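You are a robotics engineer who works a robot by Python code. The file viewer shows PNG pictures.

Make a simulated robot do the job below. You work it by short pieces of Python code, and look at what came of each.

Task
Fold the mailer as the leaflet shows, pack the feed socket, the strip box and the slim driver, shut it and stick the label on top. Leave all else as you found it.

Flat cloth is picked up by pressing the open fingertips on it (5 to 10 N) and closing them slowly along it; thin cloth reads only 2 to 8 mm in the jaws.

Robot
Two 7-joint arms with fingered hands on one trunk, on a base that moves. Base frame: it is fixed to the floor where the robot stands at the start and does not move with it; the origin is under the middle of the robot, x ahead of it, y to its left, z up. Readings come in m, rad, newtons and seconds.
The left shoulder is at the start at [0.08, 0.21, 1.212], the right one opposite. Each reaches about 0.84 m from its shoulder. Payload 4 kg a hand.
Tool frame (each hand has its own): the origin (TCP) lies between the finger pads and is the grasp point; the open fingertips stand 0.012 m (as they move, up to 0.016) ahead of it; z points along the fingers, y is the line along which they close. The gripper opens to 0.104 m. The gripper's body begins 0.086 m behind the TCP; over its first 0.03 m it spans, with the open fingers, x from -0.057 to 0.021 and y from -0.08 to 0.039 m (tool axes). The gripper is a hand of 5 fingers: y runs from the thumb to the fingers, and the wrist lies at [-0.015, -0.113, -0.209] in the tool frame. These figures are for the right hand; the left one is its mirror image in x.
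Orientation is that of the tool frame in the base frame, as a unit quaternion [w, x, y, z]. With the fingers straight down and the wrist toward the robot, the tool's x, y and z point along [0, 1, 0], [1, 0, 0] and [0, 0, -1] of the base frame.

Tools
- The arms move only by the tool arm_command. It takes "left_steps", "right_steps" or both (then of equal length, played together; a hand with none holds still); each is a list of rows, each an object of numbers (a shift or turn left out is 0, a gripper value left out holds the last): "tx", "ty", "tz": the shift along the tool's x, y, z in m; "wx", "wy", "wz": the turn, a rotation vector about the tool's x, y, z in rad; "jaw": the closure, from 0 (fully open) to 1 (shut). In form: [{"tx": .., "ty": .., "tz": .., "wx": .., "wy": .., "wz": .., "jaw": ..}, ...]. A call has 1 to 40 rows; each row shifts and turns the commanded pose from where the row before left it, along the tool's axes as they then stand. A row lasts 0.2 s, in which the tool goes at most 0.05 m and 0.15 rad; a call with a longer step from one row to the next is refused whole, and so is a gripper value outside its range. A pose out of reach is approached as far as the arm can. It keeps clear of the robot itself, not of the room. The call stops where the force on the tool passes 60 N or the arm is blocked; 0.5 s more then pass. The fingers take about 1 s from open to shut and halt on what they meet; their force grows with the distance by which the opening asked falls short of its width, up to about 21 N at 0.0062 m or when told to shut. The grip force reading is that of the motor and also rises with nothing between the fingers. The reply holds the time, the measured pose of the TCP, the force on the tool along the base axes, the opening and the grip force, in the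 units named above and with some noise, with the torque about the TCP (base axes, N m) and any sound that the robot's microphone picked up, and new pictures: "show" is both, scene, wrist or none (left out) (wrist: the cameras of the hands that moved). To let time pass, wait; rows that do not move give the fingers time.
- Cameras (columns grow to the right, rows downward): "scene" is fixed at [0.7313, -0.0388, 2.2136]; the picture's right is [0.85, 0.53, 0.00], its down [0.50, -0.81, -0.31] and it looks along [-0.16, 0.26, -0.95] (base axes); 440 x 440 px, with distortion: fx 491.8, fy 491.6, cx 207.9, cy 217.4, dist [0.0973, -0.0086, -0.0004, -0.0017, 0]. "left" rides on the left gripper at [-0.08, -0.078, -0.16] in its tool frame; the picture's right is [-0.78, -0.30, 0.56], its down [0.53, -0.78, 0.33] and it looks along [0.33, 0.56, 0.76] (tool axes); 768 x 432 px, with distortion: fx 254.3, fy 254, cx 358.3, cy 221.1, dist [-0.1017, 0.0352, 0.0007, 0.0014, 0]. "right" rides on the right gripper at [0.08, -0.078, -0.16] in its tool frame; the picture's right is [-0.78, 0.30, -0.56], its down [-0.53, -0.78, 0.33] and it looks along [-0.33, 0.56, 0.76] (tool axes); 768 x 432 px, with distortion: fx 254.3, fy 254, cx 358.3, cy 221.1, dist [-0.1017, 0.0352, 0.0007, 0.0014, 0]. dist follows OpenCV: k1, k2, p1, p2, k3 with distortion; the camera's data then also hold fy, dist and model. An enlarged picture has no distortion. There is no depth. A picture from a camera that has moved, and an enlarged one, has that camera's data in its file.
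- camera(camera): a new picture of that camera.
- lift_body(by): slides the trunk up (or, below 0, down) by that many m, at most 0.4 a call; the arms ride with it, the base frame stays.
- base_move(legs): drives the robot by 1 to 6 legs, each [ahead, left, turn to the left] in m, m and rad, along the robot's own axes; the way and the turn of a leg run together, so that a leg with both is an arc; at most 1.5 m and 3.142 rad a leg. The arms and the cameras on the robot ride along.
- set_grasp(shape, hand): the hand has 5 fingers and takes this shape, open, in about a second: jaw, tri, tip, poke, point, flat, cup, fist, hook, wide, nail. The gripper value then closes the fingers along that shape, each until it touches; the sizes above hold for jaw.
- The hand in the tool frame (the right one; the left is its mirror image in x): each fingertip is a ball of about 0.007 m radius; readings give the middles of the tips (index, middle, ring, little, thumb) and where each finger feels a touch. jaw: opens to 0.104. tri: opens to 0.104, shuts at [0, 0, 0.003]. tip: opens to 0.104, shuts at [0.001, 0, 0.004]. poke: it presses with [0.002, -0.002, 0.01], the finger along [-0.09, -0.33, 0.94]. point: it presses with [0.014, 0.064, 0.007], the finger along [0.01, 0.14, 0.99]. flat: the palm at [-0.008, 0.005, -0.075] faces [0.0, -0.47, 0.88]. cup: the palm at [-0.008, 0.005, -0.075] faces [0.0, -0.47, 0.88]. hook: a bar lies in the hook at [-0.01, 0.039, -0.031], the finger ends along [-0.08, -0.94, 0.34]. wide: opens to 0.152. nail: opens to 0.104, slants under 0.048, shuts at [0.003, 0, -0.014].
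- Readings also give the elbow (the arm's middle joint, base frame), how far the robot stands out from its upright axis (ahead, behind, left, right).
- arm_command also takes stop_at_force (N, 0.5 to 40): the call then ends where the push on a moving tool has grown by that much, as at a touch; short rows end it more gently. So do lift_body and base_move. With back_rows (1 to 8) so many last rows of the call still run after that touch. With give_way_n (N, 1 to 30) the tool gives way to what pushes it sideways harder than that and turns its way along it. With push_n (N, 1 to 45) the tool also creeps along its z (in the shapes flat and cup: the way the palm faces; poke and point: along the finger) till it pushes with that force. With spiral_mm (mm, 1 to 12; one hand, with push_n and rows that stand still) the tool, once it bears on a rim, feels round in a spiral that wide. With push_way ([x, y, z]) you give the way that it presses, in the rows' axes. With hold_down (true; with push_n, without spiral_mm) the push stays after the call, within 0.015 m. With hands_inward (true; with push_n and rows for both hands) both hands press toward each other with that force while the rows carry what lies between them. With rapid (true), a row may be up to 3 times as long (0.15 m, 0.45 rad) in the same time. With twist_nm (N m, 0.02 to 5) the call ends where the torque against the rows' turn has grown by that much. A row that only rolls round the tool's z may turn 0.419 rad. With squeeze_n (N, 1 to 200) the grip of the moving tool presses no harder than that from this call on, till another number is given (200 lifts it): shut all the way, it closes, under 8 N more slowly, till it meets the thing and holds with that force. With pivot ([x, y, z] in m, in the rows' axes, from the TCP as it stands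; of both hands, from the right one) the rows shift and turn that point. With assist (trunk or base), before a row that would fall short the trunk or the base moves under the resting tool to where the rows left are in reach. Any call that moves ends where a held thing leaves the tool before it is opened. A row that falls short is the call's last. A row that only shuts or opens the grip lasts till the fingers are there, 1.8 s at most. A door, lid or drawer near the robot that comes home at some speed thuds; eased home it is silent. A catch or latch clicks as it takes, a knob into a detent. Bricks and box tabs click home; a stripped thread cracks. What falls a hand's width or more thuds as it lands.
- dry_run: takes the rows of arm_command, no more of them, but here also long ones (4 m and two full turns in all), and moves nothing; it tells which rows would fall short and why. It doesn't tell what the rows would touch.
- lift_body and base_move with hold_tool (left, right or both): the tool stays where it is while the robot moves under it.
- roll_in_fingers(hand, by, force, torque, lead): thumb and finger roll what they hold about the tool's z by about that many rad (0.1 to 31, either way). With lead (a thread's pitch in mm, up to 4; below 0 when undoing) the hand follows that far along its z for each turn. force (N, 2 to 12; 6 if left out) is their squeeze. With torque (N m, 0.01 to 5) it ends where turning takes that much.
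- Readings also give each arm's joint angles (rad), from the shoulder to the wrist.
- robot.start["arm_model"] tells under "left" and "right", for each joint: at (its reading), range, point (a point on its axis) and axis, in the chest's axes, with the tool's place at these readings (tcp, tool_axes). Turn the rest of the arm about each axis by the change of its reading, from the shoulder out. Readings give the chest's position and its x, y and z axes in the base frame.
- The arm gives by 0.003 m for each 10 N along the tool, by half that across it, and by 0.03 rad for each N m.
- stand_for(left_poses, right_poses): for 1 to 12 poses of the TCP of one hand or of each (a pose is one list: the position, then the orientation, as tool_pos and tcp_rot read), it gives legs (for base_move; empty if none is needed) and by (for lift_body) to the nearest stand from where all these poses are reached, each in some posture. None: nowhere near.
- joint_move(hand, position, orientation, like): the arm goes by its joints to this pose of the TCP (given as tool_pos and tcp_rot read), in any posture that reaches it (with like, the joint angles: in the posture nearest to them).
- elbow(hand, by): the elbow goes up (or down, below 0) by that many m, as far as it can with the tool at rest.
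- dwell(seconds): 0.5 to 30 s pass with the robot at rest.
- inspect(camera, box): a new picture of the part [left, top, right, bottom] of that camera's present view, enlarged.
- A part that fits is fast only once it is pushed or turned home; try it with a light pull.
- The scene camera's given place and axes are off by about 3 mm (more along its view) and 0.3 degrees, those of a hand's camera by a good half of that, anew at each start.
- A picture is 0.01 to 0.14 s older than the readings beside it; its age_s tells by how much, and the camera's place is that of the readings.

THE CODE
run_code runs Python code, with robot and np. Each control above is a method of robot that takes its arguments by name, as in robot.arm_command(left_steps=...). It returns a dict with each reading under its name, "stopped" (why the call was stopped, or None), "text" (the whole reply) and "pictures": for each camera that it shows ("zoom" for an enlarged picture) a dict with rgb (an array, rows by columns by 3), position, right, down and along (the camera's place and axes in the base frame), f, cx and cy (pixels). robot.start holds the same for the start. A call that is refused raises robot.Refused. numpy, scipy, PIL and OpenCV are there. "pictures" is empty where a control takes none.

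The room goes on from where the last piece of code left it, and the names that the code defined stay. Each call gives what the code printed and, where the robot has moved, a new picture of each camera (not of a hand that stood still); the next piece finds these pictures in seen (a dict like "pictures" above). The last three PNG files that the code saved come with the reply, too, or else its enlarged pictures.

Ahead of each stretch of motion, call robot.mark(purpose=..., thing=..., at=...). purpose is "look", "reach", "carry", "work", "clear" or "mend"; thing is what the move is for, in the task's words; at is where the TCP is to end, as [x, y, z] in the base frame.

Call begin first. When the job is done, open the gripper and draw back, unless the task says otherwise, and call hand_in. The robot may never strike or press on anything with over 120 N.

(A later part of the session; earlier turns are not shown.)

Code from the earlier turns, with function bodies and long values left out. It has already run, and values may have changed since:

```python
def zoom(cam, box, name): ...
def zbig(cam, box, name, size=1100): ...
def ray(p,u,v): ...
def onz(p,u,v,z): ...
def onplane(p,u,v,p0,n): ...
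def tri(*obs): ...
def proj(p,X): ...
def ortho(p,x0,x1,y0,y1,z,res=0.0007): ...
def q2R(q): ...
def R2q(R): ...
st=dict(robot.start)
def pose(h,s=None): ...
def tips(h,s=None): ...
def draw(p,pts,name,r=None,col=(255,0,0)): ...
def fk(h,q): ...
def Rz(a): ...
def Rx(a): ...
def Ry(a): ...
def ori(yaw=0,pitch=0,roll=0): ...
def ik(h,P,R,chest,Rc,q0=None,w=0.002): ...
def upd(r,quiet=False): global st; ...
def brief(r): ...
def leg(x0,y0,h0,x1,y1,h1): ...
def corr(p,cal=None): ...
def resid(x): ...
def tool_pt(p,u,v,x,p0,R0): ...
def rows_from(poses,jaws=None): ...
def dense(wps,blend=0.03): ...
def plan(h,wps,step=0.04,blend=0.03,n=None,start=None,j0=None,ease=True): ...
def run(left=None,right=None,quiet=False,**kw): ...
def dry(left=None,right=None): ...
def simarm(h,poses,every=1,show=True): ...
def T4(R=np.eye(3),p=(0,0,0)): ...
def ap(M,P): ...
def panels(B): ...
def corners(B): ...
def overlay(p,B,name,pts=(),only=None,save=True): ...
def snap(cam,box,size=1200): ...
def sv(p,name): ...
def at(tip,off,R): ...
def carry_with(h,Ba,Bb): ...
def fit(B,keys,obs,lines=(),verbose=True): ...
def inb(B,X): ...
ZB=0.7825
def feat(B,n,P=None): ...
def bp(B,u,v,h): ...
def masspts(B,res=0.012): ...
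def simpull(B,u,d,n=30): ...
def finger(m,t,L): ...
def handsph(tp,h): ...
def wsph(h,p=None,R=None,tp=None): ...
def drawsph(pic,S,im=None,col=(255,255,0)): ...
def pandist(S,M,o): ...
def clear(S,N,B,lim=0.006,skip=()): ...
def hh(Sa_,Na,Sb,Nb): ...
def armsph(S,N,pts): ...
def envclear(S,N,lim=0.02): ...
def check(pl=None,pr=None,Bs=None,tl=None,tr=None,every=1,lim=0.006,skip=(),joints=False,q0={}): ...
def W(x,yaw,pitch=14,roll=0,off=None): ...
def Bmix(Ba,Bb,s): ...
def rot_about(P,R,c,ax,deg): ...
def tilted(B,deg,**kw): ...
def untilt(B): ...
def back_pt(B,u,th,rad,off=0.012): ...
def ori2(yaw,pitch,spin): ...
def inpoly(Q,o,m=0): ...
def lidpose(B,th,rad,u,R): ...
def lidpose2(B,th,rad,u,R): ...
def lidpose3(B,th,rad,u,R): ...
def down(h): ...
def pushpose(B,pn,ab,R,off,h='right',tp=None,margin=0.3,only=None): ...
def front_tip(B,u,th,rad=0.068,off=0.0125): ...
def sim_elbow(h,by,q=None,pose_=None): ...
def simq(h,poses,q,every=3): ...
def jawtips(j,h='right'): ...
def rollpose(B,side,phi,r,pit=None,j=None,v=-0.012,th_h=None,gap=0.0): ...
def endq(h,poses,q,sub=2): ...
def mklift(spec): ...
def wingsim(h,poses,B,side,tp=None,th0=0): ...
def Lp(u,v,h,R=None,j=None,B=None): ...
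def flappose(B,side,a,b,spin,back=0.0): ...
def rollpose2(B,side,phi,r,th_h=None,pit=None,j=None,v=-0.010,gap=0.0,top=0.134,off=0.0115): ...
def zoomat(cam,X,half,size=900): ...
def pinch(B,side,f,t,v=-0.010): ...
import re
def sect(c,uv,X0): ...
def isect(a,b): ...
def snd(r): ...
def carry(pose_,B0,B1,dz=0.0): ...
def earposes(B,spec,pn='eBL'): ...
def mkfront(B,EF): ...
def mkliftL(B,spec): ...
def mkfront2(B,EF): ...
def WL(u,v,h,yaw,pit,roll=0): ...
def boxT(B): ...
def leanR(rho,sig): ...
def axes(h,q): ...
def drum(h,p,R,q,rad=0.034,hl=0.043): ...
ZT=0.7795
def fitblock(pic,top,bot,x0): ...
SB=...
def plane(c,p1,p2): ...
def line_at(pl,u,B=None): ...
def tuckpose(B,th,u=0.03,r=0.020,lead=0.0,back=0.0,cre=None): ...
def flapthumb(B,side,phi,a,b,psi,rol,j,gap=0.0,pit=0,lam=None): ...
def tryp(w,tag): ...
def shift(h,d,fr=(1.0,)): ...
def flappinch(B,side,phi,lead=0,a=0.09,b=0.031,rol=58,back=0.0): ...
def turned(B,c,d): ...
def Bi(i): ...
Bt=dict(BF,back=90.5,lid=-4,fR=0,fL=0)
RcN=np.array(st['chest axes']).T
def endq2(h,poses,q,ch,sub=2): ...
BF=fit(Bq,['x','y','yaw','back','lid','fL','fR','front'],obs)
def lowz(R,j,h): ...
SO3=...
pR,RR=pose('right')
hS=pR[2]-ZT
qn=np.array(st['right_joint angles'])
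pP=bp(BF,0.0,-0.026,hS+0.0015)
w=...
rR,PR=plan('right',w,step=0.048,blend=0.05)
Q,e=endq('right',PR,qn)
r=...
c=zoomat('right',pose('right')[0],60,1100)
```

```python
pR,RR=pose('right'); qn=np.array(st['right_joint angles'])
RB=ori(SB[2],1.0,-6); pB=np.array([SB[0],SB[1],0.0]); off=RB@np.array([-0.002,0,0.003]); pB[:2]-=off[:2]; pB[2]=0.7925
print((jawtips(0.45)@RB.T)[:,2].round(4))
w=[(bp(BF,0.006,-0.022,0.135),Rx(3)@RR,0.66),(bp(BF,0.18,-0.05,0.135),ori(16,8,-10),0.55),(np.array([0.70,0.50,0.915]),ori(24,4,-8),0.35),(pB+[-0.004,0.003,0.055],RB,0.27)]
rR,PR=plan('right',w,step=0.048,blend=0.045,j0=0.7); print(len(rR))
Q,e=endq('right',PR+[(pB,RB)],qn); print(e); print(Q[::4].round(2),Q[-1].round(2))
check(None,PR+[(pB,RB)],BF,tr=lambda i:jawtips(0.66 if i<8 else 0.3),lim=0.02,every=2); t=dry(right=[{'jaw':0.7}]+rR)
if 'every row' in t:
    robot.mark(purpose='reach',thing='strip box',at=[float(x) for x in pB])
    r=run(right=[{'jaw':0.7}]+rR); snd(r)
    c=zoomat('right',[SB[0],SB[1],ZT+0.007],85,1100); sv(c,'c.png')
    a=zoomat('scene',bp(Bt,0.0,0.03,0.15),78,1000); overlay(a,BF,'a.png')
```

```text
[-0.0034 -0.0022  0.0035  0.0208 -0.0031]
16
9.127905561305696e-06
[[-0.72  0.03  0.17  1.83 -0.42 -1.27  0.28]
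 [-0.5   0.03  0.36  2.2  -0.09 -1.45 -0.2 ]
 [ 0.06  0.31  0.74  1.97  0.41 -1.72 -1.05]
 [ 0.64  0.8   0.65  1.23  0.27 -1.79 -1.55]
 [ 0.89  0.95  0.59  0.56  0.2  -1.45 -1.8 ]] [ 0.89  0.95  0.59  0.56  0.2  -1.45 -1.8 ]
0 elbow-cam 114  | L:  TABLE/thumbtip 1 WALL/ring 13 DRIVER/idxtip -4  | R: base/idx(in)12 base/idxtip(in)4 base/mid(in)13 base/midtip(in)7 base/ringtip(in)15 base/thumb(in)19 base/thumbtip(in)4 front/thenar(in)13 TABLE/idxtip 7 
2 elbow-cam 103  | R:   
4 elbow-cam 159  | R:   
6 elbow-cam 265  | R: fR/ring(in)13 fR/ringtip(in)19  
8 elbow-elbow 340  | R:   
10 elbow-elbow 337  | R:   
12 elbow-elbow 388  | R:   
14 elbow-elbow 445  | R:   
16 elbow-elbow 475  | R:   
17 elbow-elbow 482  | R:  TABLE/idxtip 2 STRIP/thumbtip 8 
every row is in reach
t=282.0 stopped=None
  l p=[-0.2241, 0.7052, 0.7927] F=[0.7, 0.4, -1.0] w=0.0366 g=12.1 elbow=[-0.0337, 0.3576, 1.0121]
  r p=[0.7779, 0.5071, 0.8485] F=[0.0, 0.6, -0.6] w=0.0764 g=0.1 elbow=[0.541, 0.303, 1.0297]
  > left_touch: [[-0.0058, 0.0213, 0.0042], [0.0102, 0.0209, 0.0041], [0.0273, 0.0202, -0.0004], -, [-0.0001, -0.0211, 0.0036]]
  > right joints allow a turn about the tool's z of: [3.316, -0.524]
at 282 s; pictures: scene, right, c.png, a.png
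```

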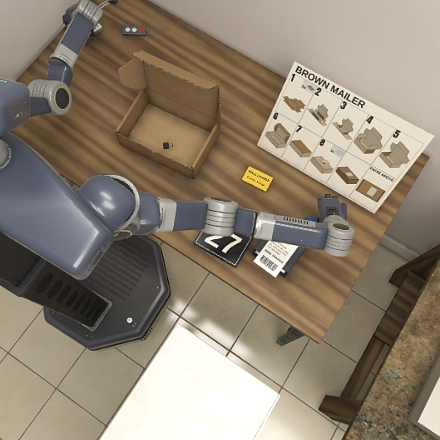

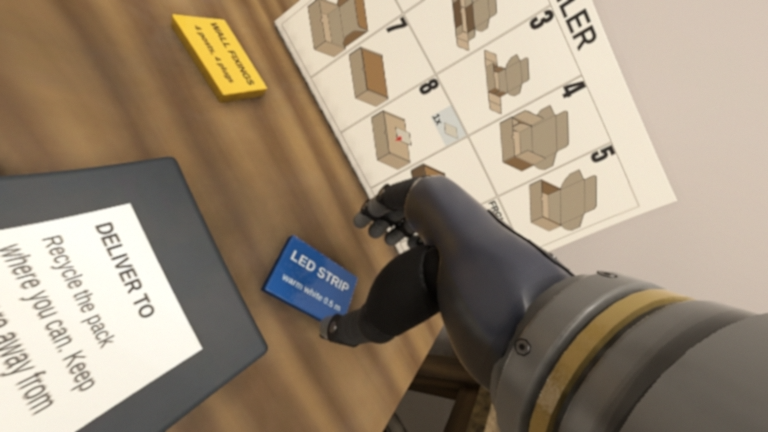

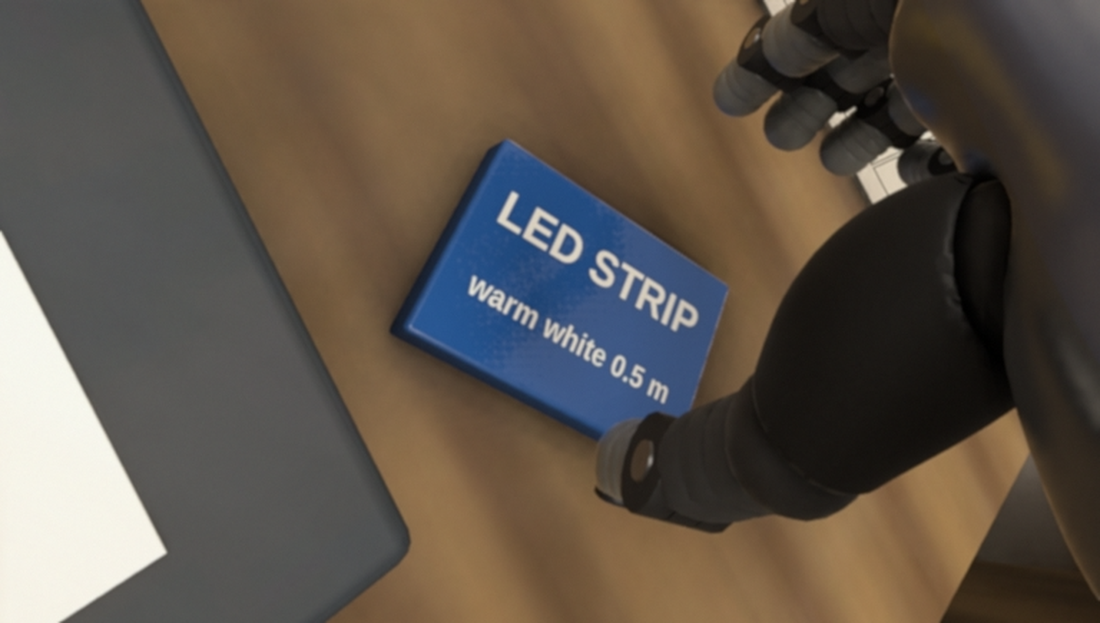

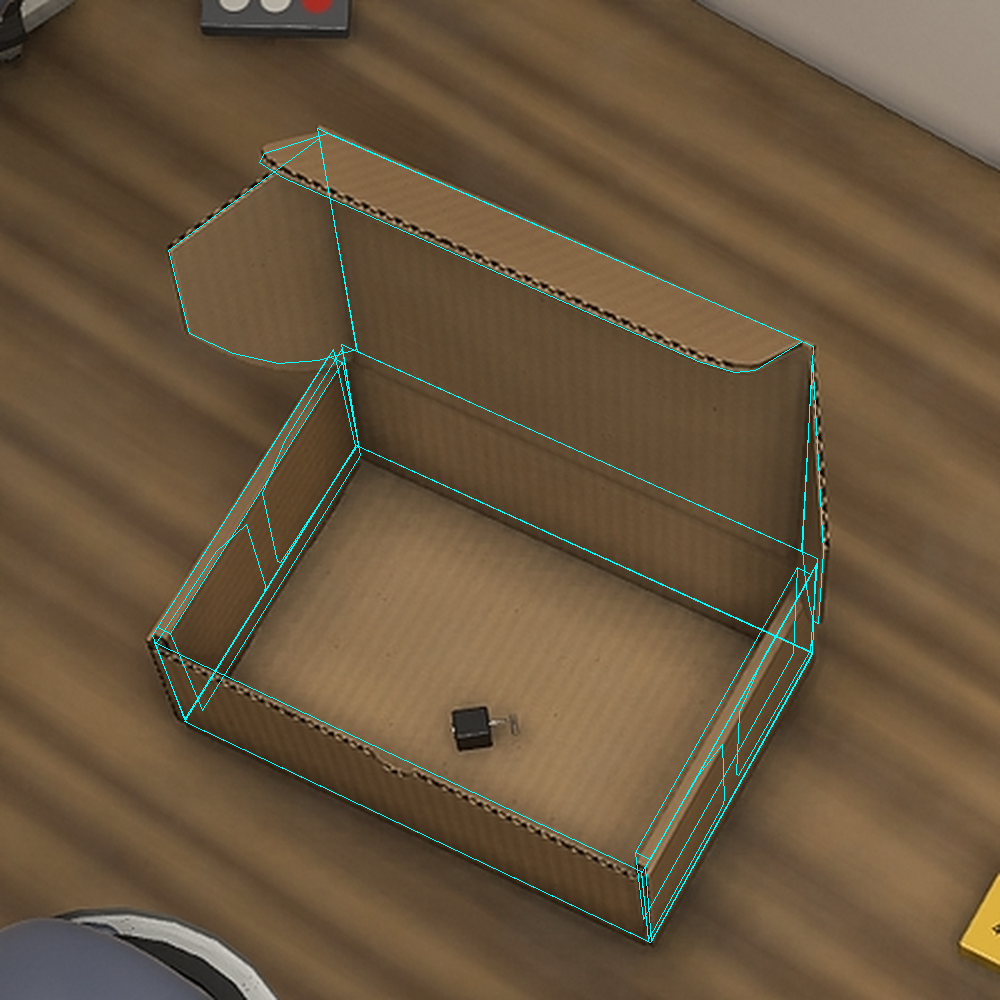

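```python
SB2=fitblock(c,{0:(731,287),1:(506,138),2:(406,332)},{2:(388,331),1:(488,152)},SB)
ca=corr(a); print('socket',inb(BF,onz(ca,472,724,ZB+0.015)).round(3),inb(BF,onz(ca,517,724,ZB+0.005)).round(3))
pB=np.array([(SB[0]+SB2[0])/2,(SB[1]+SB2[1])/2,0.0]); off=RB@np.array([-0.002,0,0.003]); pB[:2]-=off[:2]; pB[2]=0.7928
rR,PR=plan('right',[(pB,RB,0.3)],n=5)
r=run(right=rR); snd(r); print((pose('right')[0]-pB).round(4),(np.array(tips('right'))[:,2]-ZT).round(4))
c=zoomat('right',[SB[0],SB[1],ZT+0.007],85,1100); sv(c,'c.png')
```

```text
[ 0.7868  0.5069 28.4682  0.0848  0.0549  0.0116] res px [-0.1  0.1  0.5  1.8  0.1 -2.5  0.1  2.7 -0.6 -2.1]
socket [ 0.002 -0.03   0.015] [ 0.019 -0.016  0.005]
t=284.0 stopped=None
  l p=[-0.2241, 0.7052, 0.7928] F=[0.4, -0.1, 0.3] w=0.0367 g=11.6 elbow=[-0.0403, 0.3554, 1.0139]
  r p=[0.7825, 0.5046, 0.7939] F=[-0.2, -0.1, -0.3] w=0.0744 g=0.0 elbow=[0.5496, 0.2919, 1.0234]
  > left_touch: [[-0.0058, 0.0211, 0.0042], [0.0099, 0.021, 0.0034], [0.028, 0.0203, -0.0002], -, [0.0001, -0.0211, 0.0032]]
  > right joints allow a turn about the tool's z of: [3.142, -0.349]
[-0.0003 -0.0005  0.0011] [0.0107 0.0126 0.0165 0.0323 0.0103]
at 284 s; pictures: scene, right, c.png
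```

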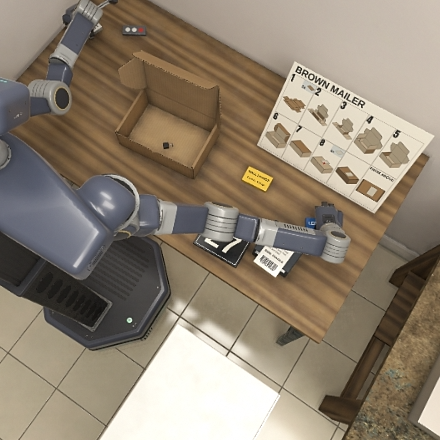

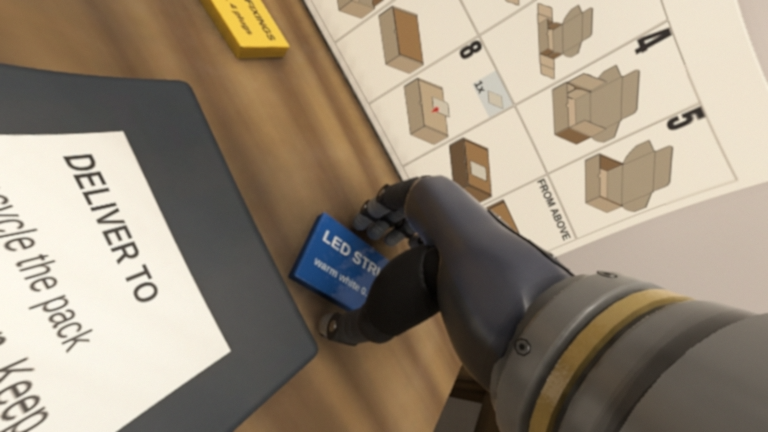

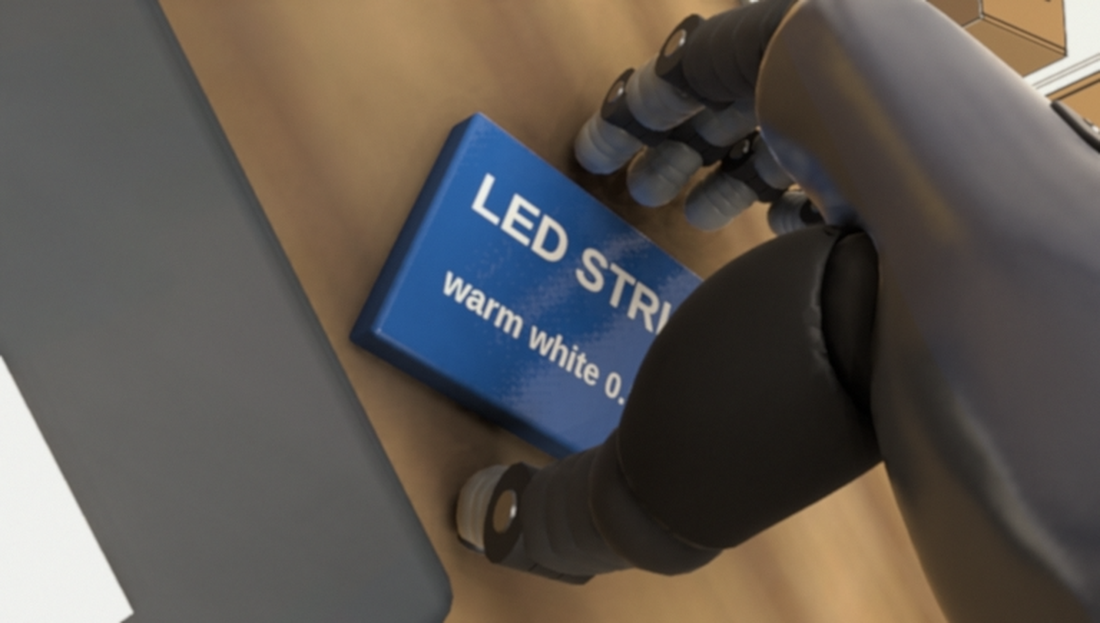

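```python
RB2=ori(SB[2]+0.3,0,-3)
rR,PR=plan('right',[(pB+[0.001,0.001,-0.0018],RB2,0.42)],n=2,start=(pB,RB))
robot.mark(purpose='carry',thing='strip box',at=[float(x) for x in bp(BF,0.055,0.025,0.014)])
r=run(right=rR+[{'jaw':0.8}],squeeze_n=12); snd(r); print((np.array(tips('right'))[:,2]-ZT).round(4))
c=zoomat('right',[SB[0],SB[1],ZT+0.007],85,1100); sv(c,'c.png')
pR,RR=pose('right'); hB=pR[2]-ZT
for dyaw in(-23,-12,0):
    for u,v in[(0.052,0.02),(0.052,0.012),(0.06,0.012)]:
        R=Rz(dyaw)@RR; p=bp(BF,u,v,hB+0.001); S,N=wsph('right',p,R,jawtips(0.38)); print(dyaw,u,v,clear(S,N,BF,0.02,('base',)))
```

```text
t=285.6 stopped=None
  l p=[-0.2242, 0.7052, 0.7927] F=[-0.6, -0.2, -0.4] w=0.037 g=12.4 elbow=[-0.0403, 0.3554, 1.0139]
  r p=[0.7838, 0.507, 0.7929] F=[0.3, 0.5, 0.9] w=0.0501 g=11.9 elbow=[0.5627, 0.2916, 1.0339]
  > left_touch: [[-0.0063, 0.0214, 0.0037], [0.0113, 0.02, 0.0046], [0.028, 0.0203, 0.0], -, [-0.0009, -0.0208, 0.003]]
  > right_touch: [[0.0063, 0.0288, 0.0054], [-0.0101, 0.0266, 0.0049], [-0.0274, 0.0267, 0.0018], -, [0.0009, -0.0287, 0.0029]]
  > right joints allow a turn about the tool's z of: [2.967, -0.175]
[0.0091 0.0103 0.0142 0.0272 0.0092]
-23 0.052 0.02 back/idx(in)10 back/idxtip(in)11 back/mid(in)1 back/midtip(in)6 back/ring(in)5 back/ringtip(in)7 back/lit(in)16 back/littip(in)16 bR/palm(out)19 bR/lit(in)17 iR/palm(out)16 iR/lit(out)14 iR/littip(out)19
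-23 0.052 0.012 back/idx(in)18 back/idxtip(in)19 back/mid(in)9 back/midtip(in)14 back/ring(in)13 back/ringtip(in)15 bR/palm(out)19 bR/lit(in)17 iR/palm(out)16 iR/lit(out)14 iR/littip(out)19
-23 0.06 0.012 back/idx(in)18 back/idxtip(in)19 back/mid(in)9 back/midtip(in)14 back/ring(in)13 back/ringtip(in)15 eBR/palm(in)19 eBR/lit(in)15 oR/palm(in)19 oR/lit(in)16 bR/palm(out)11 bR/lit(in)9 iR/palm(out)8 iR/lit(out)6 iR/littip(out)11
-12 0.052 0.02 back/idx(in)13 back/idxtip(in)13 back/mid(in)0 back/midtip(in)5 back/ring(in)1 back/ringtip(in)3 back/lit(in)9 back/littip(in)9 lid/lit(in)20 iR/palm(out)19 iR/lit(out)17
-12 0.052 0.012 back/mid(in)8 back/midtip(in)13 back/ring(in)9 back/ringtip(in)11 back/lit(in)17 back/littip(in)17 iR/palm(out)19 iR/lit(out)17
-12 0.06 0.012 back/mid(in)8 back/midtip(in)13 back/ring(in)9 back/ringtip(in)11 back/lit(in)17 back/littip(in)17 eBR/lit(in)18 oR/lit(in)19 bR/palm(out)14 bR/lit(in)12 iR/palm(out)11 iR/lit(out)9
0 0.052 0.02 back/idx(in)18 back/idxtip(in)18 back/mid(in)2 back/midtip(in)6 back/ring(in)-1 back/ringtip(in)1 back/lit(in)3 back/littip(in)3 lid/lit(in)16
0 0.052 0.012 back/mid(in)10 back/midtip(in)14 back/ring(in)7 back/ringtip(in)9 back/lit(in)11 back/littip(in)11
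0 0.06 0.012 back/mid(in)10 back/midtip(in)14 back/ring(in)7 back/ringtip(in)9 back/lit(in)11 back/littip(in)11 bR/palm(out)17 bR/lit(in)17 iR/palm(out)16 iR/lit(out)14
at 286 s; pictures: scene, right, c.png
```

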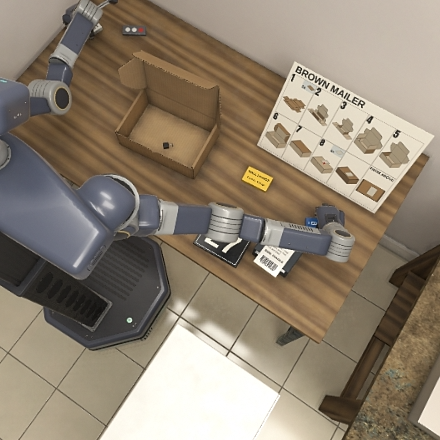

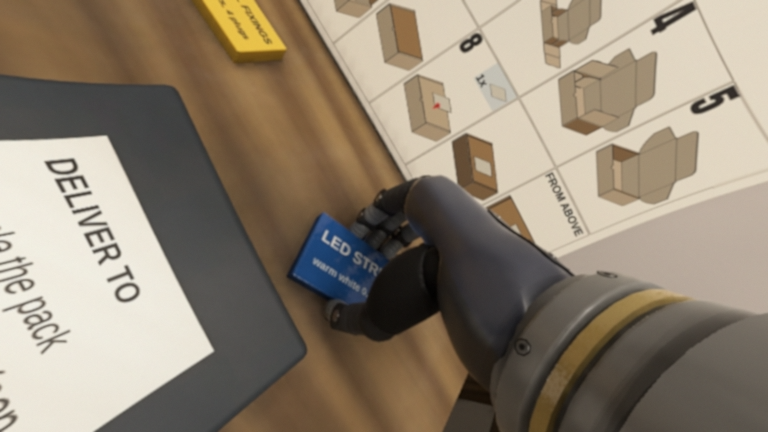

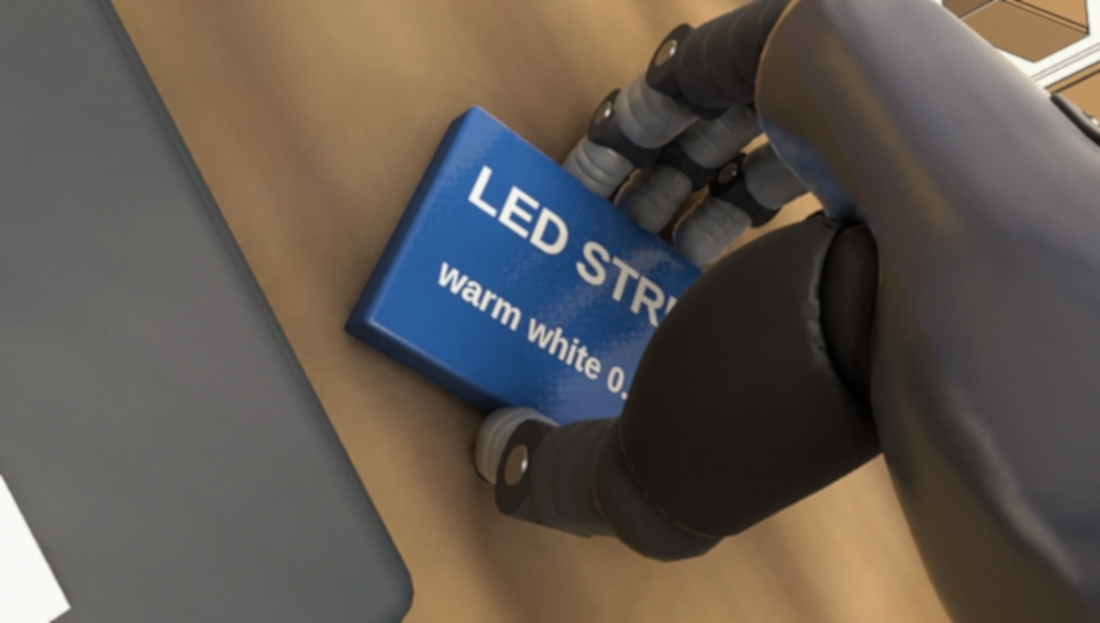

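```python
qn=np.array(st['right_joint angles'])
RP=Rz(-27)@RR; pP=bp(BF,0.061,0.015,hB+0.0015)
w=[(pR+[-0.004,0.006,0.085],RR),(np.array([0.68,0.51,0.915]),Rz(-8)@Rx(5)@RR),(bp(BF,0.21,-0.075,0.14),Rx(6)@Rz(-20)@RR),(bp(BF,0.085,-0.045,0.14),Rx(4)@RP),(bp(BF,0.055,0.004,0.10),RP),(pP+[0,0,0.012],RP)]
rR,PR=plan('right',w,step=0.046,blend=0.035); print(len(rR))
Q,e=endq('right',PR,qn); print(e); print(Q[::3].round(2),Q[-1].round(2))
def held(PP,half,off,zb):
    "least clearance of the held block's lower corners to the mailer's walls and flaps"
    m=9
    for p,R in PP:
        C=np.array([[*(p+R@np.array([off+sx*half[0],sy*half[1],zb])),0.001] for sx in(-1,0,1) for sy in(-1,1)])
        s=clear(C,['c']*6,BF,0.02,('base',))
        for x in re.findall(r'\)(-?\d+)',s): m=min(m,int(x)/1000)
    return m
print('strip corners',held(PR,(0.0425,0.0275),-0.003,0.0135))
check(None,PR,BF,tr=jawtips(0.5),lim=0.02,every=1); t=dry(right=rR)
```

```text
18
8.548720291428553e-06
[[ 0.91  1.01  0.56  0.5   0.18 -1.48 -1.74]
 [ 0.68  0.87  0.61  1.11  0.24 -1.77 -1.51]
 [ 0.31  0.53  0.71  1.73  0.35 -1.82 -1.17]
 [-0.06  0.13  0.67  2.16  0.37 -1.65 -0.66]
 [-0.42  0.05  0.34  2.23 -0.09 -1.56 -0.01]
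 [-0.51  0.16  0.26  1.85 -0.22 -1.37  0.18]] [-0.5   0.12  0.27  1.76 -0.21 -1.24  0.2 ]
strip corners 0.012
0 elbow-elbow 496  | L:  TABLE/thumbtip 2 WALL/ring 15 DRIVER/ringtip -4  | R:  TABLE/idxtip 2 STRIP/thumbtip -2 
1 elbow-elbow 493  | R:  STRIP/thumbtip 6 
2 elbow-elbow 489  | R:   
3 elbow-elbow 471  | R:   
4 elbow-elbow 434  | R:   
5 elbow-elbow 399  | R:   
6 elbow-elbow 369  | R:   
7 elbow-elbow 347  | R:   
8 elbow-elbow 333  | R:   
9 elbow-elbow 334  | R:   
10 elbow-elbow 348  | R:   
11 elbow-cam 315  | R:   
12 elbow-cam 270  | R:   
13 elbow-cam 225  | R:   
14 elbow-cam 189  | R:   
15 elbow-cam 174  | R:   
16 elbow-cam 174  | R: back/mid(in)18 lid/mid(in)17 bR/lit(out)13 bR/littip(out)13 iR/lit(out)10 iR/littip(out)10  
17 elbow-cam 178  | R: back/idx(in)19 back/mid(in)12 back/midtip(in)20 back/ring(in)16 eBR/lit(in)15 eBR/littip(in)17 lid/mid(in)18 lid/ring(in)19 oR/lit(in)16 oR/littip(in)19 bR/palm(out)19 bR/lit(out)9 iR/palm(out)19 iR/lit(out)6 iR/littip(out)8  
18 elbow-cam 181  | R: base/idxtip(in)16 base/midtip(in)16 base/thumbtip(in)17 back/idx(in)17 back/mid(in)10 back/midtip(in)18 back/ring(in)14 back/ringtip(in)20 eBR/lit(in)14 eBR/littip(in)16 oR/lit(in)15 oR/littip(in)18 bR/palm(out)12 bR/lit(out)7 iR/palm(out)11 iR/lit(out)5 iR/littip(out)7  
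every row is in reach
at 286 s; pictures: scene
```

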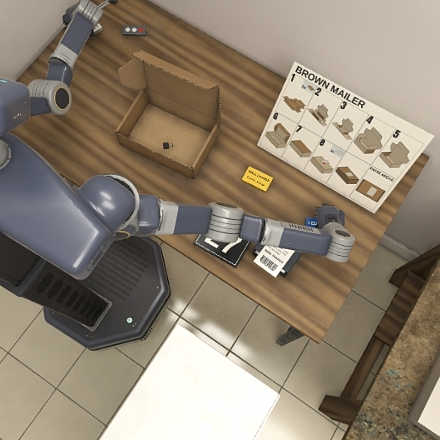

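```python
r=run(right=rR); snd(r)
if not r['stopped'] and st['right_gripper_width']>0.045:
    r=run(right=shift('right',[0,0,-0.0145],(0.35,0.35,0.3)),stop_at_force=2.5); snd(r)
print(inb(BF,pose('right')[0]).round(4),hB)
c=zoomat('right',pose('right')[0],80,1100); sv(c,'c.png')
a=zoomat('scene',bp(Bt,0.0,0.03,0.15),78,1000); overlay(a,BF,'a.png');
```

```text
t=290.4 stopped=None
  l p=[-0.2267, 0.7065, 0.7918] F=[0.3, -0.9, 0.1] w=0.037 g=12.2 elbow=[-0.0404, 0.3556, 1.0122]
  r p=[0.2929, 0.5362, 0.8095] F=[0.6, 0.2, -0.7] w=0.0484 g=11.9 elbow=[0.3609, 0.1456, 0.9135]
  > left_touch: [[-0.0057, 0.0214, 0.0039], [0.011, 0.0199, 0.004], [0.0282, 0.0196, 0.0001], -, [-0.0001, -0.0202, 0.0029]]
  > right_touch: [[0.0058, 0.027, 0.0046], [-0.011, 0.0268, 0.0039], [-0.0269, 0.0262, 0.0039], -, [0.0005, -0.0286, 0.0031]]
  > right joints allow a turn about the tool's z of: [2.967, -3.665]
t=291.4 stopped=None
  l p=[-0.2268, 0.7064, 0.7918] F=[0.5, -0.2, 0.3] w=0.037 g=11.7 elbow=[-0.0404, 0.3556, 1.0122]
  r p=[0.2916, 0.536, 0.7967] F=[-1.1, -1.1, 1.8] w=0.0484 g=12.0 elbow=[0.3643, 0.1418, 0.9155]
  > left_touch: [[-0.0059, 0.0214, 0.0044], [0.0115, 0.0204, 0.0036], [0.0284, 0.0199, 0.0], -, [-0.0002, -0.0206, 0.0027]]
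  > right_touch: [[0.0053, 0.0276, 0.0042], [-0.0102, 0.0261, 0.0032], [-0.027, 0.0255, 0.0022], -, [0.0009, -0.0293, 0.0022]]
  > right joints allow a turn about the tool's z of: [2.967, -3.665]
[0.0591 0.0146 0.0142] 0.013400000000000079
at 291 s; pictures: scene, right, c.png, a.png
```

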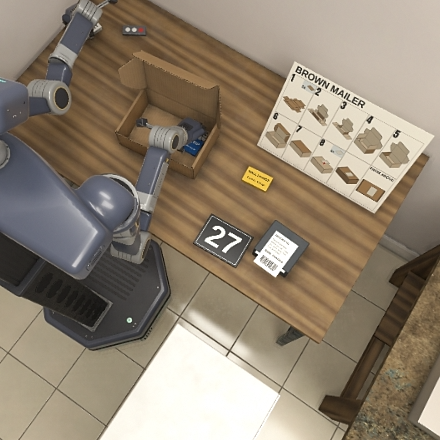

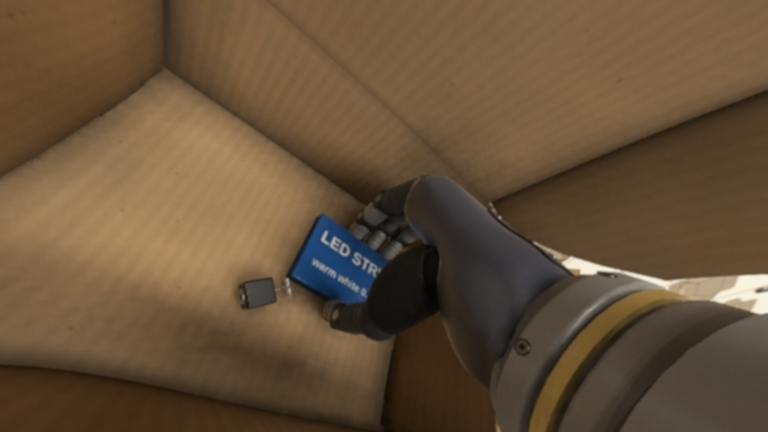

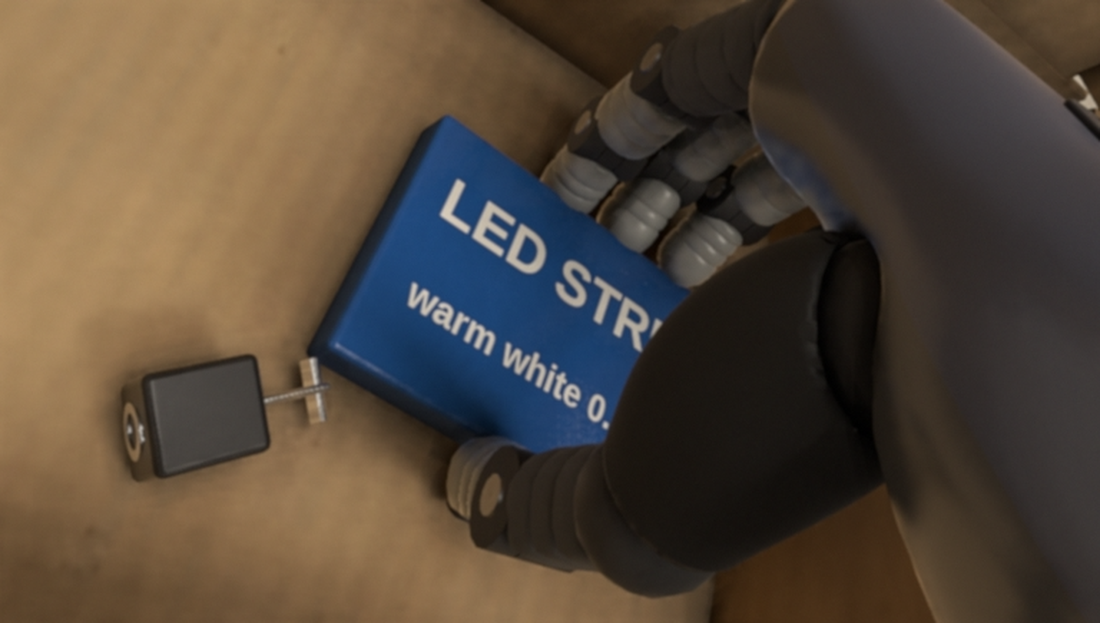

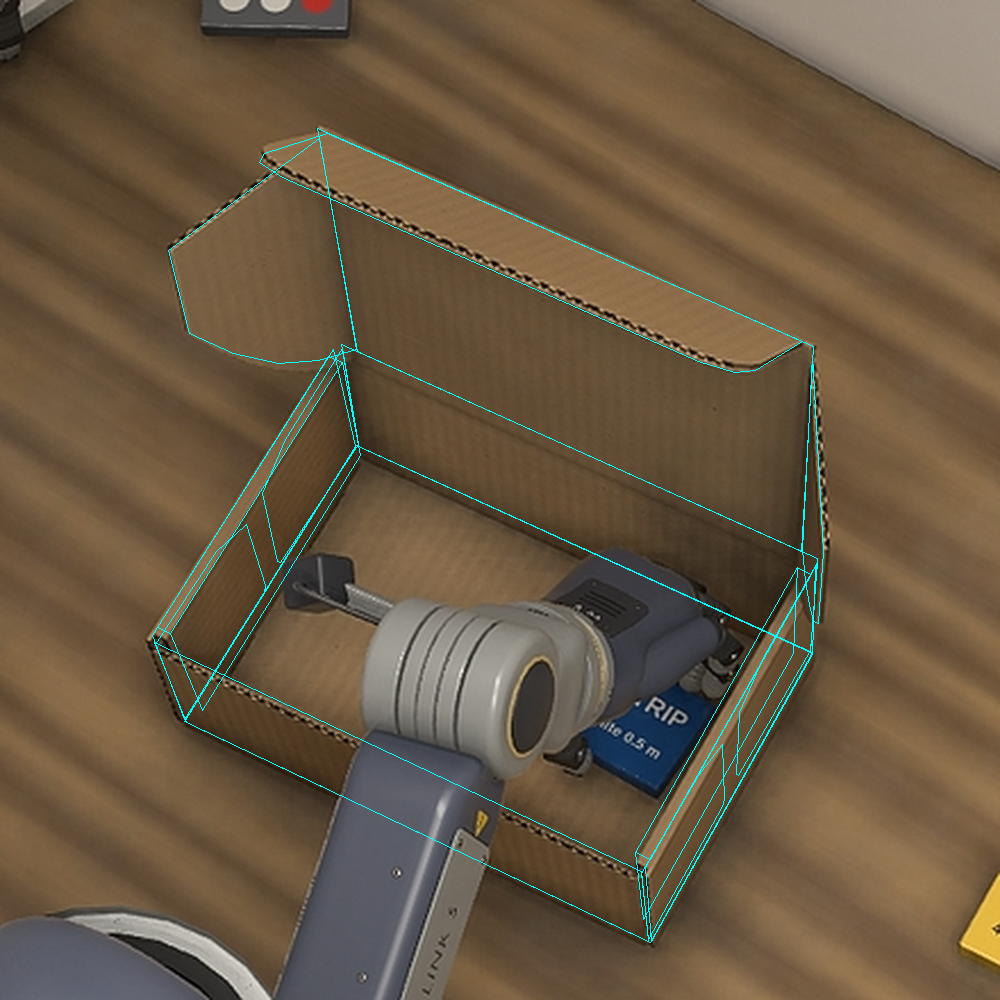

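```python
HG=(0.0885,0.086)
def vpose(B,side,lam,ut=0.127,b=0.056,a=0.108,psi=20,rol=58,j=0.45,hg=None,rlam=None):
    "thumb tip outside the side flap at |u|=ut, b ahead of the lid, a up the lid; fingers behind the lid"
    sg=1 if side=='R' else -1; h='right' if side=='R' else 'left'; hg=hg or HG; l=np.radians(lam)
    X=bp(B,sg*ut,hg[0]-a*np.sin(l)-b*np.cos(l),hg[1]+a*np.cos(l)-b*np.sin(l))
    R=Rz(B['yaw'])@Rx(lam if rlam is None else rlam)@ori(sg*psi,0,sg*rol)
    return at(X,jawtips(j,h)[4],R),R,j
ch=np.array(st['chest position'])
for dz in(0,0.08):
  for rol,psi in[(58,20),(45,20),(70,20)]:
    out=[]
    for side,h in(('R','right'),('L','left')):
        q=np.array([0.1,0.5,0.7,1.3,0.6,-1.6,-0.5])
        for lam in(-2,25,52):
            p,R,j=vpose(BF,side,lam,rol=rol,psi=psi); q,e,pts=ik(h,p,R,ch+[0,0,dz],RcN,q); S,N=armsph(*wsph(h,p,R,jawtips(j,h)),pts)
            print(dz,rol,side,lam,round(e,3),q.round(2),clear(S,N,dict(BF,back=90,lid=lam,fL=94,fR=94),0.012,('base',)),envclear(S,N))
```

```text
0 58 R -2 0.0 [ 0.08  0.84  0.65  1.07  0.69 -1.99 -0.29] lid/idxtip(out)0 lid/midtip(out)3 lid/ringtip(out)8 fR/ringtip(in)12 fR/thumb(out)9 fR/thumbtip(out)-2 LEAFLET/flange 10
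0 58 R 25 0.0 [-0.    0.57  0.79  1.37  0.98 -1.95 -0.65] lid/idxtip(out)-0 lid/midtip(out)3 lid/ringtip(out)8 fR/ringtip(in)11 fR/thumb(out)9 fR/thumbtip(out)-2 
0 58 R 52 0.0 [-0.07  0.35  0.91  1.35  1.3  -1.89 -1.18] lid/idxtip(out)-1 lid/midtip(out)2 lid/ringtip(out)7 fR/ringtip(in)11 fR/thumb(out)9 fR/thumbtip(out)-2 bR/thumbtip(out)9 
0 58 L -2 0.0 [-0.32  0.57  0.64  1.5   0.78 -1.68  0.04] lid/idxtip(out)0 lid/midtip(out)3 lid/ringtip(out)8 fL/ringtip(in)12 fL/thumb(out)9 fL/thumbtip(out)-2 
0 58 L 25 0.0 [-0.44  0.18  0.66  1.76  1.1  -1.33 -0.36] lid/idxtip(out)-0 lid/midtip(out)3 lid/ringtip(out)8 fL/ringtip(in)11 fL/thumb(out)9 fL/thumbtip(out)-2 
0 58 L 52 0.0 [-0.42 -0.14  0.5   1.72  1.62 -1.   -1.15] lid/idxtip(out)-1 lid/midtip(out)2 lid/ringtip(out)7 fL/ringtip(in)11 fL/thumb(out)9 fL/thumbtip(out)-2 bL/thumbtip(out)9 
0 45 R -2 0.0 [ 0.04  0.82  0.57  1.22  0.6  -1.97 -0.33] lid/idx(out)10 lid/idxtip(out)-0 lid/midtip(out)4 lid/ringtip(out)10 fR/idx(out)11 fR/thumb(out)6 fR/thumbtip(out)-2 
0 45 R 25 0.0 [-0.04  0.48  0.72  1.57  0.94 -1.83 -0.67] lid/idx(out)10 lid/idxtip(out)-1 lid/midtip(out)3 lid/ringtip(out)9 fR/idx(out)10 fR/midtip(in)12 fR/thumb(out)6 fR/thumbtip(out)-2 
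0 45 R 52 0.0 [-0.11  0.15  0.82  1.57  1.41 -1.62 -1.23] lid/idx(out)10 lid/idxtip(out)-1 lid/midtip(out)3 lid/ringtip(out)9 fR/idx(out)10 fR/midtip(in)11 fR/ringtip(in)12 fR/thumb(out)6 fR/thumbtip(out)-2 bR/thumbtip(out)9 
0 45 L -2 0.0 [-0.34  0.6   0.55  1.58  0.59 -1.7   0.03] lid/idx(out)10 lid/idxtip(out)-0 lid/midtip(out)4 lid/ringtip(out)10 fL/idx(out)11 fL/thumb(out)6 fL/thumbtip(out)-2 
0 45 L 25 0.0 [-0.44  0.13  0.53  1.91  0.87 -1.23 -0.28] lid/idx(out)10 lid/idxtip(out)-1 lid/midtip(out)3 lid/ringtip(out)9 fL/idx(out)10 fL/midtip(in)12 fL/thumb(out)6 fL/thumbtip(out)-2 
0 45 L 52 0.0 [-0.35 -0.26  0.31  1.87  1.5  -0.7  -1.18] lid/idx(out)10 lid/idxtip(out)-1 lid/midtip(out)3 lid/ringtip(out)9 fL/idx(out)10 fL/midtip(in)11 fL/ringtip(in)12 fL/thumb(out)6 fL/thumbtip(out)-2 bL/thumbtip(out)9 
0 70 R -2 0.0 [ 0.13  0.84  0.68  0.93  0.79 -1.99 -0.24] lid/idxtip(out)0 lid/midtip(out)2 lid/ringtip(out)6 fR/ringtip(in)12 fR/thumb(out)10 fR/thumbtip(out)-2 LEAFLET/wrist 3
0 70 R 25 0.0 [ 0.09  0.61  0.72  1.16  1.08 -1.99 -0.61] lid/idxtip(out)-0 lid/midtip(out)2 lid/ringtip(out)6 fR/ringtip(in)11 fR/thumb(out)10 fR/thumbtip(out)-2 
0 70 R 52 0.0 [ 0.14  0.44  0.69  1.13  1.34 -1.99 -1.13] lid/idxtip(out)-0 lid/midtip(out)1 lid/ringtip(out)6 fR/ringtip(in)11 fR/thumb(out)10 fR/thumbtip(out)-2 bR/thumbtip(out)9 
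0 70 L -2 0.0 [-0.32  0.54  0.72  1.4   0.94 -1.65  0.04] lid/idxtip(out)0 lid/midtip(out)2 lid/ringtip(out)6 fL/ringtip(in)12 fL/thumb(out)10 fL/thumbtip(out)-2 
0 70 L 25 0.0 [-0.45  0.24  0.76  1.59  1.26 -1.44 -0.42] lid/idxtip(out)-0 lid/midtip(out)2 lid/ringtip(out)6 fL/ringtip(in)11 fL/thumb(out)10 fL/thumbtip(out)-2 
0 70 L 52 0.0 [-0.51  0.    0.71  1.54  1.66 -1.28 -1.11] lid/idxtip(out)-0 lid/midtip(out)1 lid/ringtip(out)6 fL/ringtip(in)11 fL/thumb(out)10 fL/thumbtip(out)-2 bL/thumbtip(out)9 
0.08 58 R -2 0.0 [ 0.11  0.77  0.65  0.9   0.66 -1.85 -0.48] lid/idxtip(out)0 lid/midtip(out)3 lid/ringtip(out)8 fR/ringtip(in)12 fR/thumb(out)9 fR/thumbtip(out)-2 LEAFLET/flange 10
0.08 58 R 25 0.0 [ 0.03  0.49  0.77  1.17  0.97 -1.84 -0.88] lid/idxtip(out)-0 lid/midtip(out)3 lid/ringtip(out)8 fR/ringtip(in)11 fR/thumb(out)9 fR/thumbtip(out)-2 
0.08 58 R 52 0.0 [ 0.02  0.34  0.87  1.07  1.22 -1.86 -1.46] lid/idxtip(out)-1 lid/midtip(out)2 lid/ringtip(out)7 fR/ringtip(in)11 fR/thumb(out)9 fR/thumbtip(out)-2 bR/thumbtip(out)9 
0.08 58 L -2 0.0 [-0.32  0.46  0.65  1.34  0.83 -1.52 -0.14] lid/idxtip(out)0 lid/midtip(out)3 lid/ringtip(out)8 fL/ringtip(in)12 fL/thumb(out)9 fL/thumbtip(out)-2 
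0.08 58 L 25 0.0 [-0.43  0.09  0.62  1.55  1.23 -1.19 -0.61] lid/idxtip(out)-0 lid/midtip(out)3 lid/ringtip(out)8 fL/ringtip(in)11 fL/thumb(out)9 fL/thumbtip(out)-2 
0.08 58 L 52 0.0 [-0.4  -0.12  0.47  1.44  1.78 -1.03 -1.46] lid/idxtip(out)-1 lid/midtip(out)2 lid/ringtip(out)7 fL/ringtip(in)11 fL/thumb(out)9 fL/thumbtip(out)-2 bL/thumbtip(out)9 
0.08 45 R -2 0.0 [ 0.05  0.72  0.58  1.1   0.6  -1.82 -0.5 ] lid/idx(out)10 lid/idxtip(out)-0 lid/midtip(out)4 lid/ringtip(out)10 fR/idx(out)11 fR/thumb(out)6 fR/thumbtip(out)-2 
0.08 45 R 25 0.0 [-0.03  0.37  0.71  1.41  0.98 -1.69 -0.88] lid/idx(out)10 lid/idxtip(out)-1 lid/midtip(out)3 lid/ringtip(out)9 fR/idx(out)10 fR/midtip(in)12 fR/thumb(out)6 fR/thumbtip(out)-2 
0.08 45 R 52 0.0 [-0.08  0.14  0.79  1.31  1.41 -1.59 -1.49] lid/idx(out)10 lid/idxtip(out)-1 lid/midtip(out)3 lid/ringtip(out)9 fR/idx(out)10 fR/midtip(in)11 fR/ringtip(in)12 fR/thumb(out)6 fR/thumbtip(out)-2 bR/thumbtip(out)9 
0.08 45 L -2 0.0 [-0.34  0.46  0.56  1.46  0.66 -1.51 -0.11] lid/idx(out)10 lid/idxtip(out)-0 lid/midtip(out)4 lid/ringtip(out)10 fL/idx(out)11 fL/thumb(out)6 fL/thumbtip(out)-2 
0.08 45 L 25 0.0 [-0.43  0.01  0.48  1.73  1.01 -1.02 -0.5 ] lid/idx(out)10 lid/idxtip(out)-1 lid/midtip(out)3 lid/ringtip(out)9 fL/idx(out)10 fL/midtip(in)12 fL/thumb(out)6 fL/thumbtip(out)-2 
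0.08 45 L 52 0.0 [-0.23 -0.25  0.2   1.6   1.78 -0.74 -1.58] lid/idx(out)10 lid/idxtip(out)-1 lid/midtip(out)3 lid/ringtip(out)9 fL/idx(out)10 fL/midtip(in)11 fL/ringtip(in)12 fL/thumb(out)6 fL/thumbtip(out)-2 bL/thumbtip(out)9 
0.08 70 R -2 0.0 [ 0.18  0.81  0.71  0.69  0.7  -1.87 -0.47] lid/idxtip(out)0 lid/midtip(out)2 lid/ringtip(out)6 fR/ringtip(in)12 fR/thumb(out)10 fR/thumbtip(out)-2 LEAFLET/wrist 3
0.08 70 R 25 0.0 [ 0.11  0.6   0.8   0.91  0.94 -1.94 -0.89] lid/idxtip(out)-0 lid/midtip(out)2 lid/ringtip(out)6 fR/ringtip(in)11 fR/thumb(out)10 fR/thumbtip(out)-2 
0.08 70 R 52 0.0 [ 0.19  0.49  0.77  0.8   1.12 -1.99 -1.45] lid/idxtip(out)-0 lid/midtip(out)1 lid/ringtip(out)6 fR/ringtip(in)11 fR/thumb(out)10 fR/thumbtip(out)-2 bR/thumbtip(out)9 
0.08 70 L -2 0.0 [-0.31  0.47  0.74  1.21  0.97 -1.55 -0.18] lid/idxtip(out)0 lid/midtip(out)2 lid/ringtip(out)6 fL/ringtip(in)12 fL/thumb(out)10 fL/thumbtip(out)-2 
0.08 70 L 25 0.0 [-0.45  0.19  0.77  1.36  1.33 -1.37 -0.68] lid/idxtip(out)-0 lid/midtip(out)2 lid/ringtip(out)6 fL/ringtip(in)11 fL/thumb(out)10 fL/thumbtip(out)-2 
0.08 70 L 52 0.0 [-0.51  0.04  0.74  1.25  1.7  -1.33 -1.38] lid/idxtip(out)-0 lid/midtip(out)1 lid/ringtip(out)6 fL/ringtip(in)11 fL/thumb(out)10 fL/thumbtip(out)-2 bL/thumbtip(out)9
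at 291 s; pictures: none, as the robot has not moved
```

```python
pL,RL=pose('left'); hD=pL[2]-ZT
robot.mark(purpose='carry',thing='slim driver',at=[float(x) for x in bp(BF,-0.045,0.018,0.014)])
r=run(right=[{'jaw':0.41}]); snd(r)
r=upd(robot.lift_body(by=0.10)); snd(r); print(st['chest position'])
d_=zoomat('left',pose('left')[0],90,1100); sv(d_,'b.png')
a=zoomat('scene',bp(Bt,0.0,0.03,0.15),78,1000); overlay(a,BF,'a.png');
```

```text
t=292.7 stopped=None
  l p=[-0.2268, 0.7065, 0.7918] F=[0.1, 0.1, -0.6] w=0.037 g=11.8 elbow=[-0.0404, 0.3556, 1.0122]
  r p=[0.2935, 0.5362, 0.7941] F=[-0.2, -1.8, 1.5] w=0.0624 g=0.0 elbow=[0.3624, 0.143, 0.91]
  > left_mean force: [0.02, -0.06, 0.24]
  > left_touch: [[-0.006, 0.0213, 0.0039], [0.0113, 0.02, 0.0049], [0.0283, 0.0199, 0.0004], -, [0.0001, -0.0212, 0.003]]
  > right_mean force: [-0.36, -0.07, 1.54]
  > right_touch: [[0.01, 0.0423, 0.0121], -, -, -, -]
  > right joints allow a turn about the tool's z of: [2.967, -3.665]
t=294.5 stopped=None
  l p=[-0.227, 0.7047, 0.8915] F=[-0.1, 0.9, -1.0] w=0.037 g=12.0 elbow=[-0.0357, 0.3557, 1.1091]
  r p=[0.2928, 0.537, 0.894] F=[-0.1, 0.7, 0.2] w=0.0622 g=0.1 elbow=[0.3635, 0.1409, 1.0074]
  > left_touch: [[-0.0056, 0.0204, 0.0043], [0.0112, 0.0197, 0.0047], [0.0279, 0.0198, -0.0004], -, [-0.0001, -0.0209, 0.0027]]
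[0.1647, 0.0594, 1.3103]
at 294 s; pictures: scene, right, left, b.png, a.png
```

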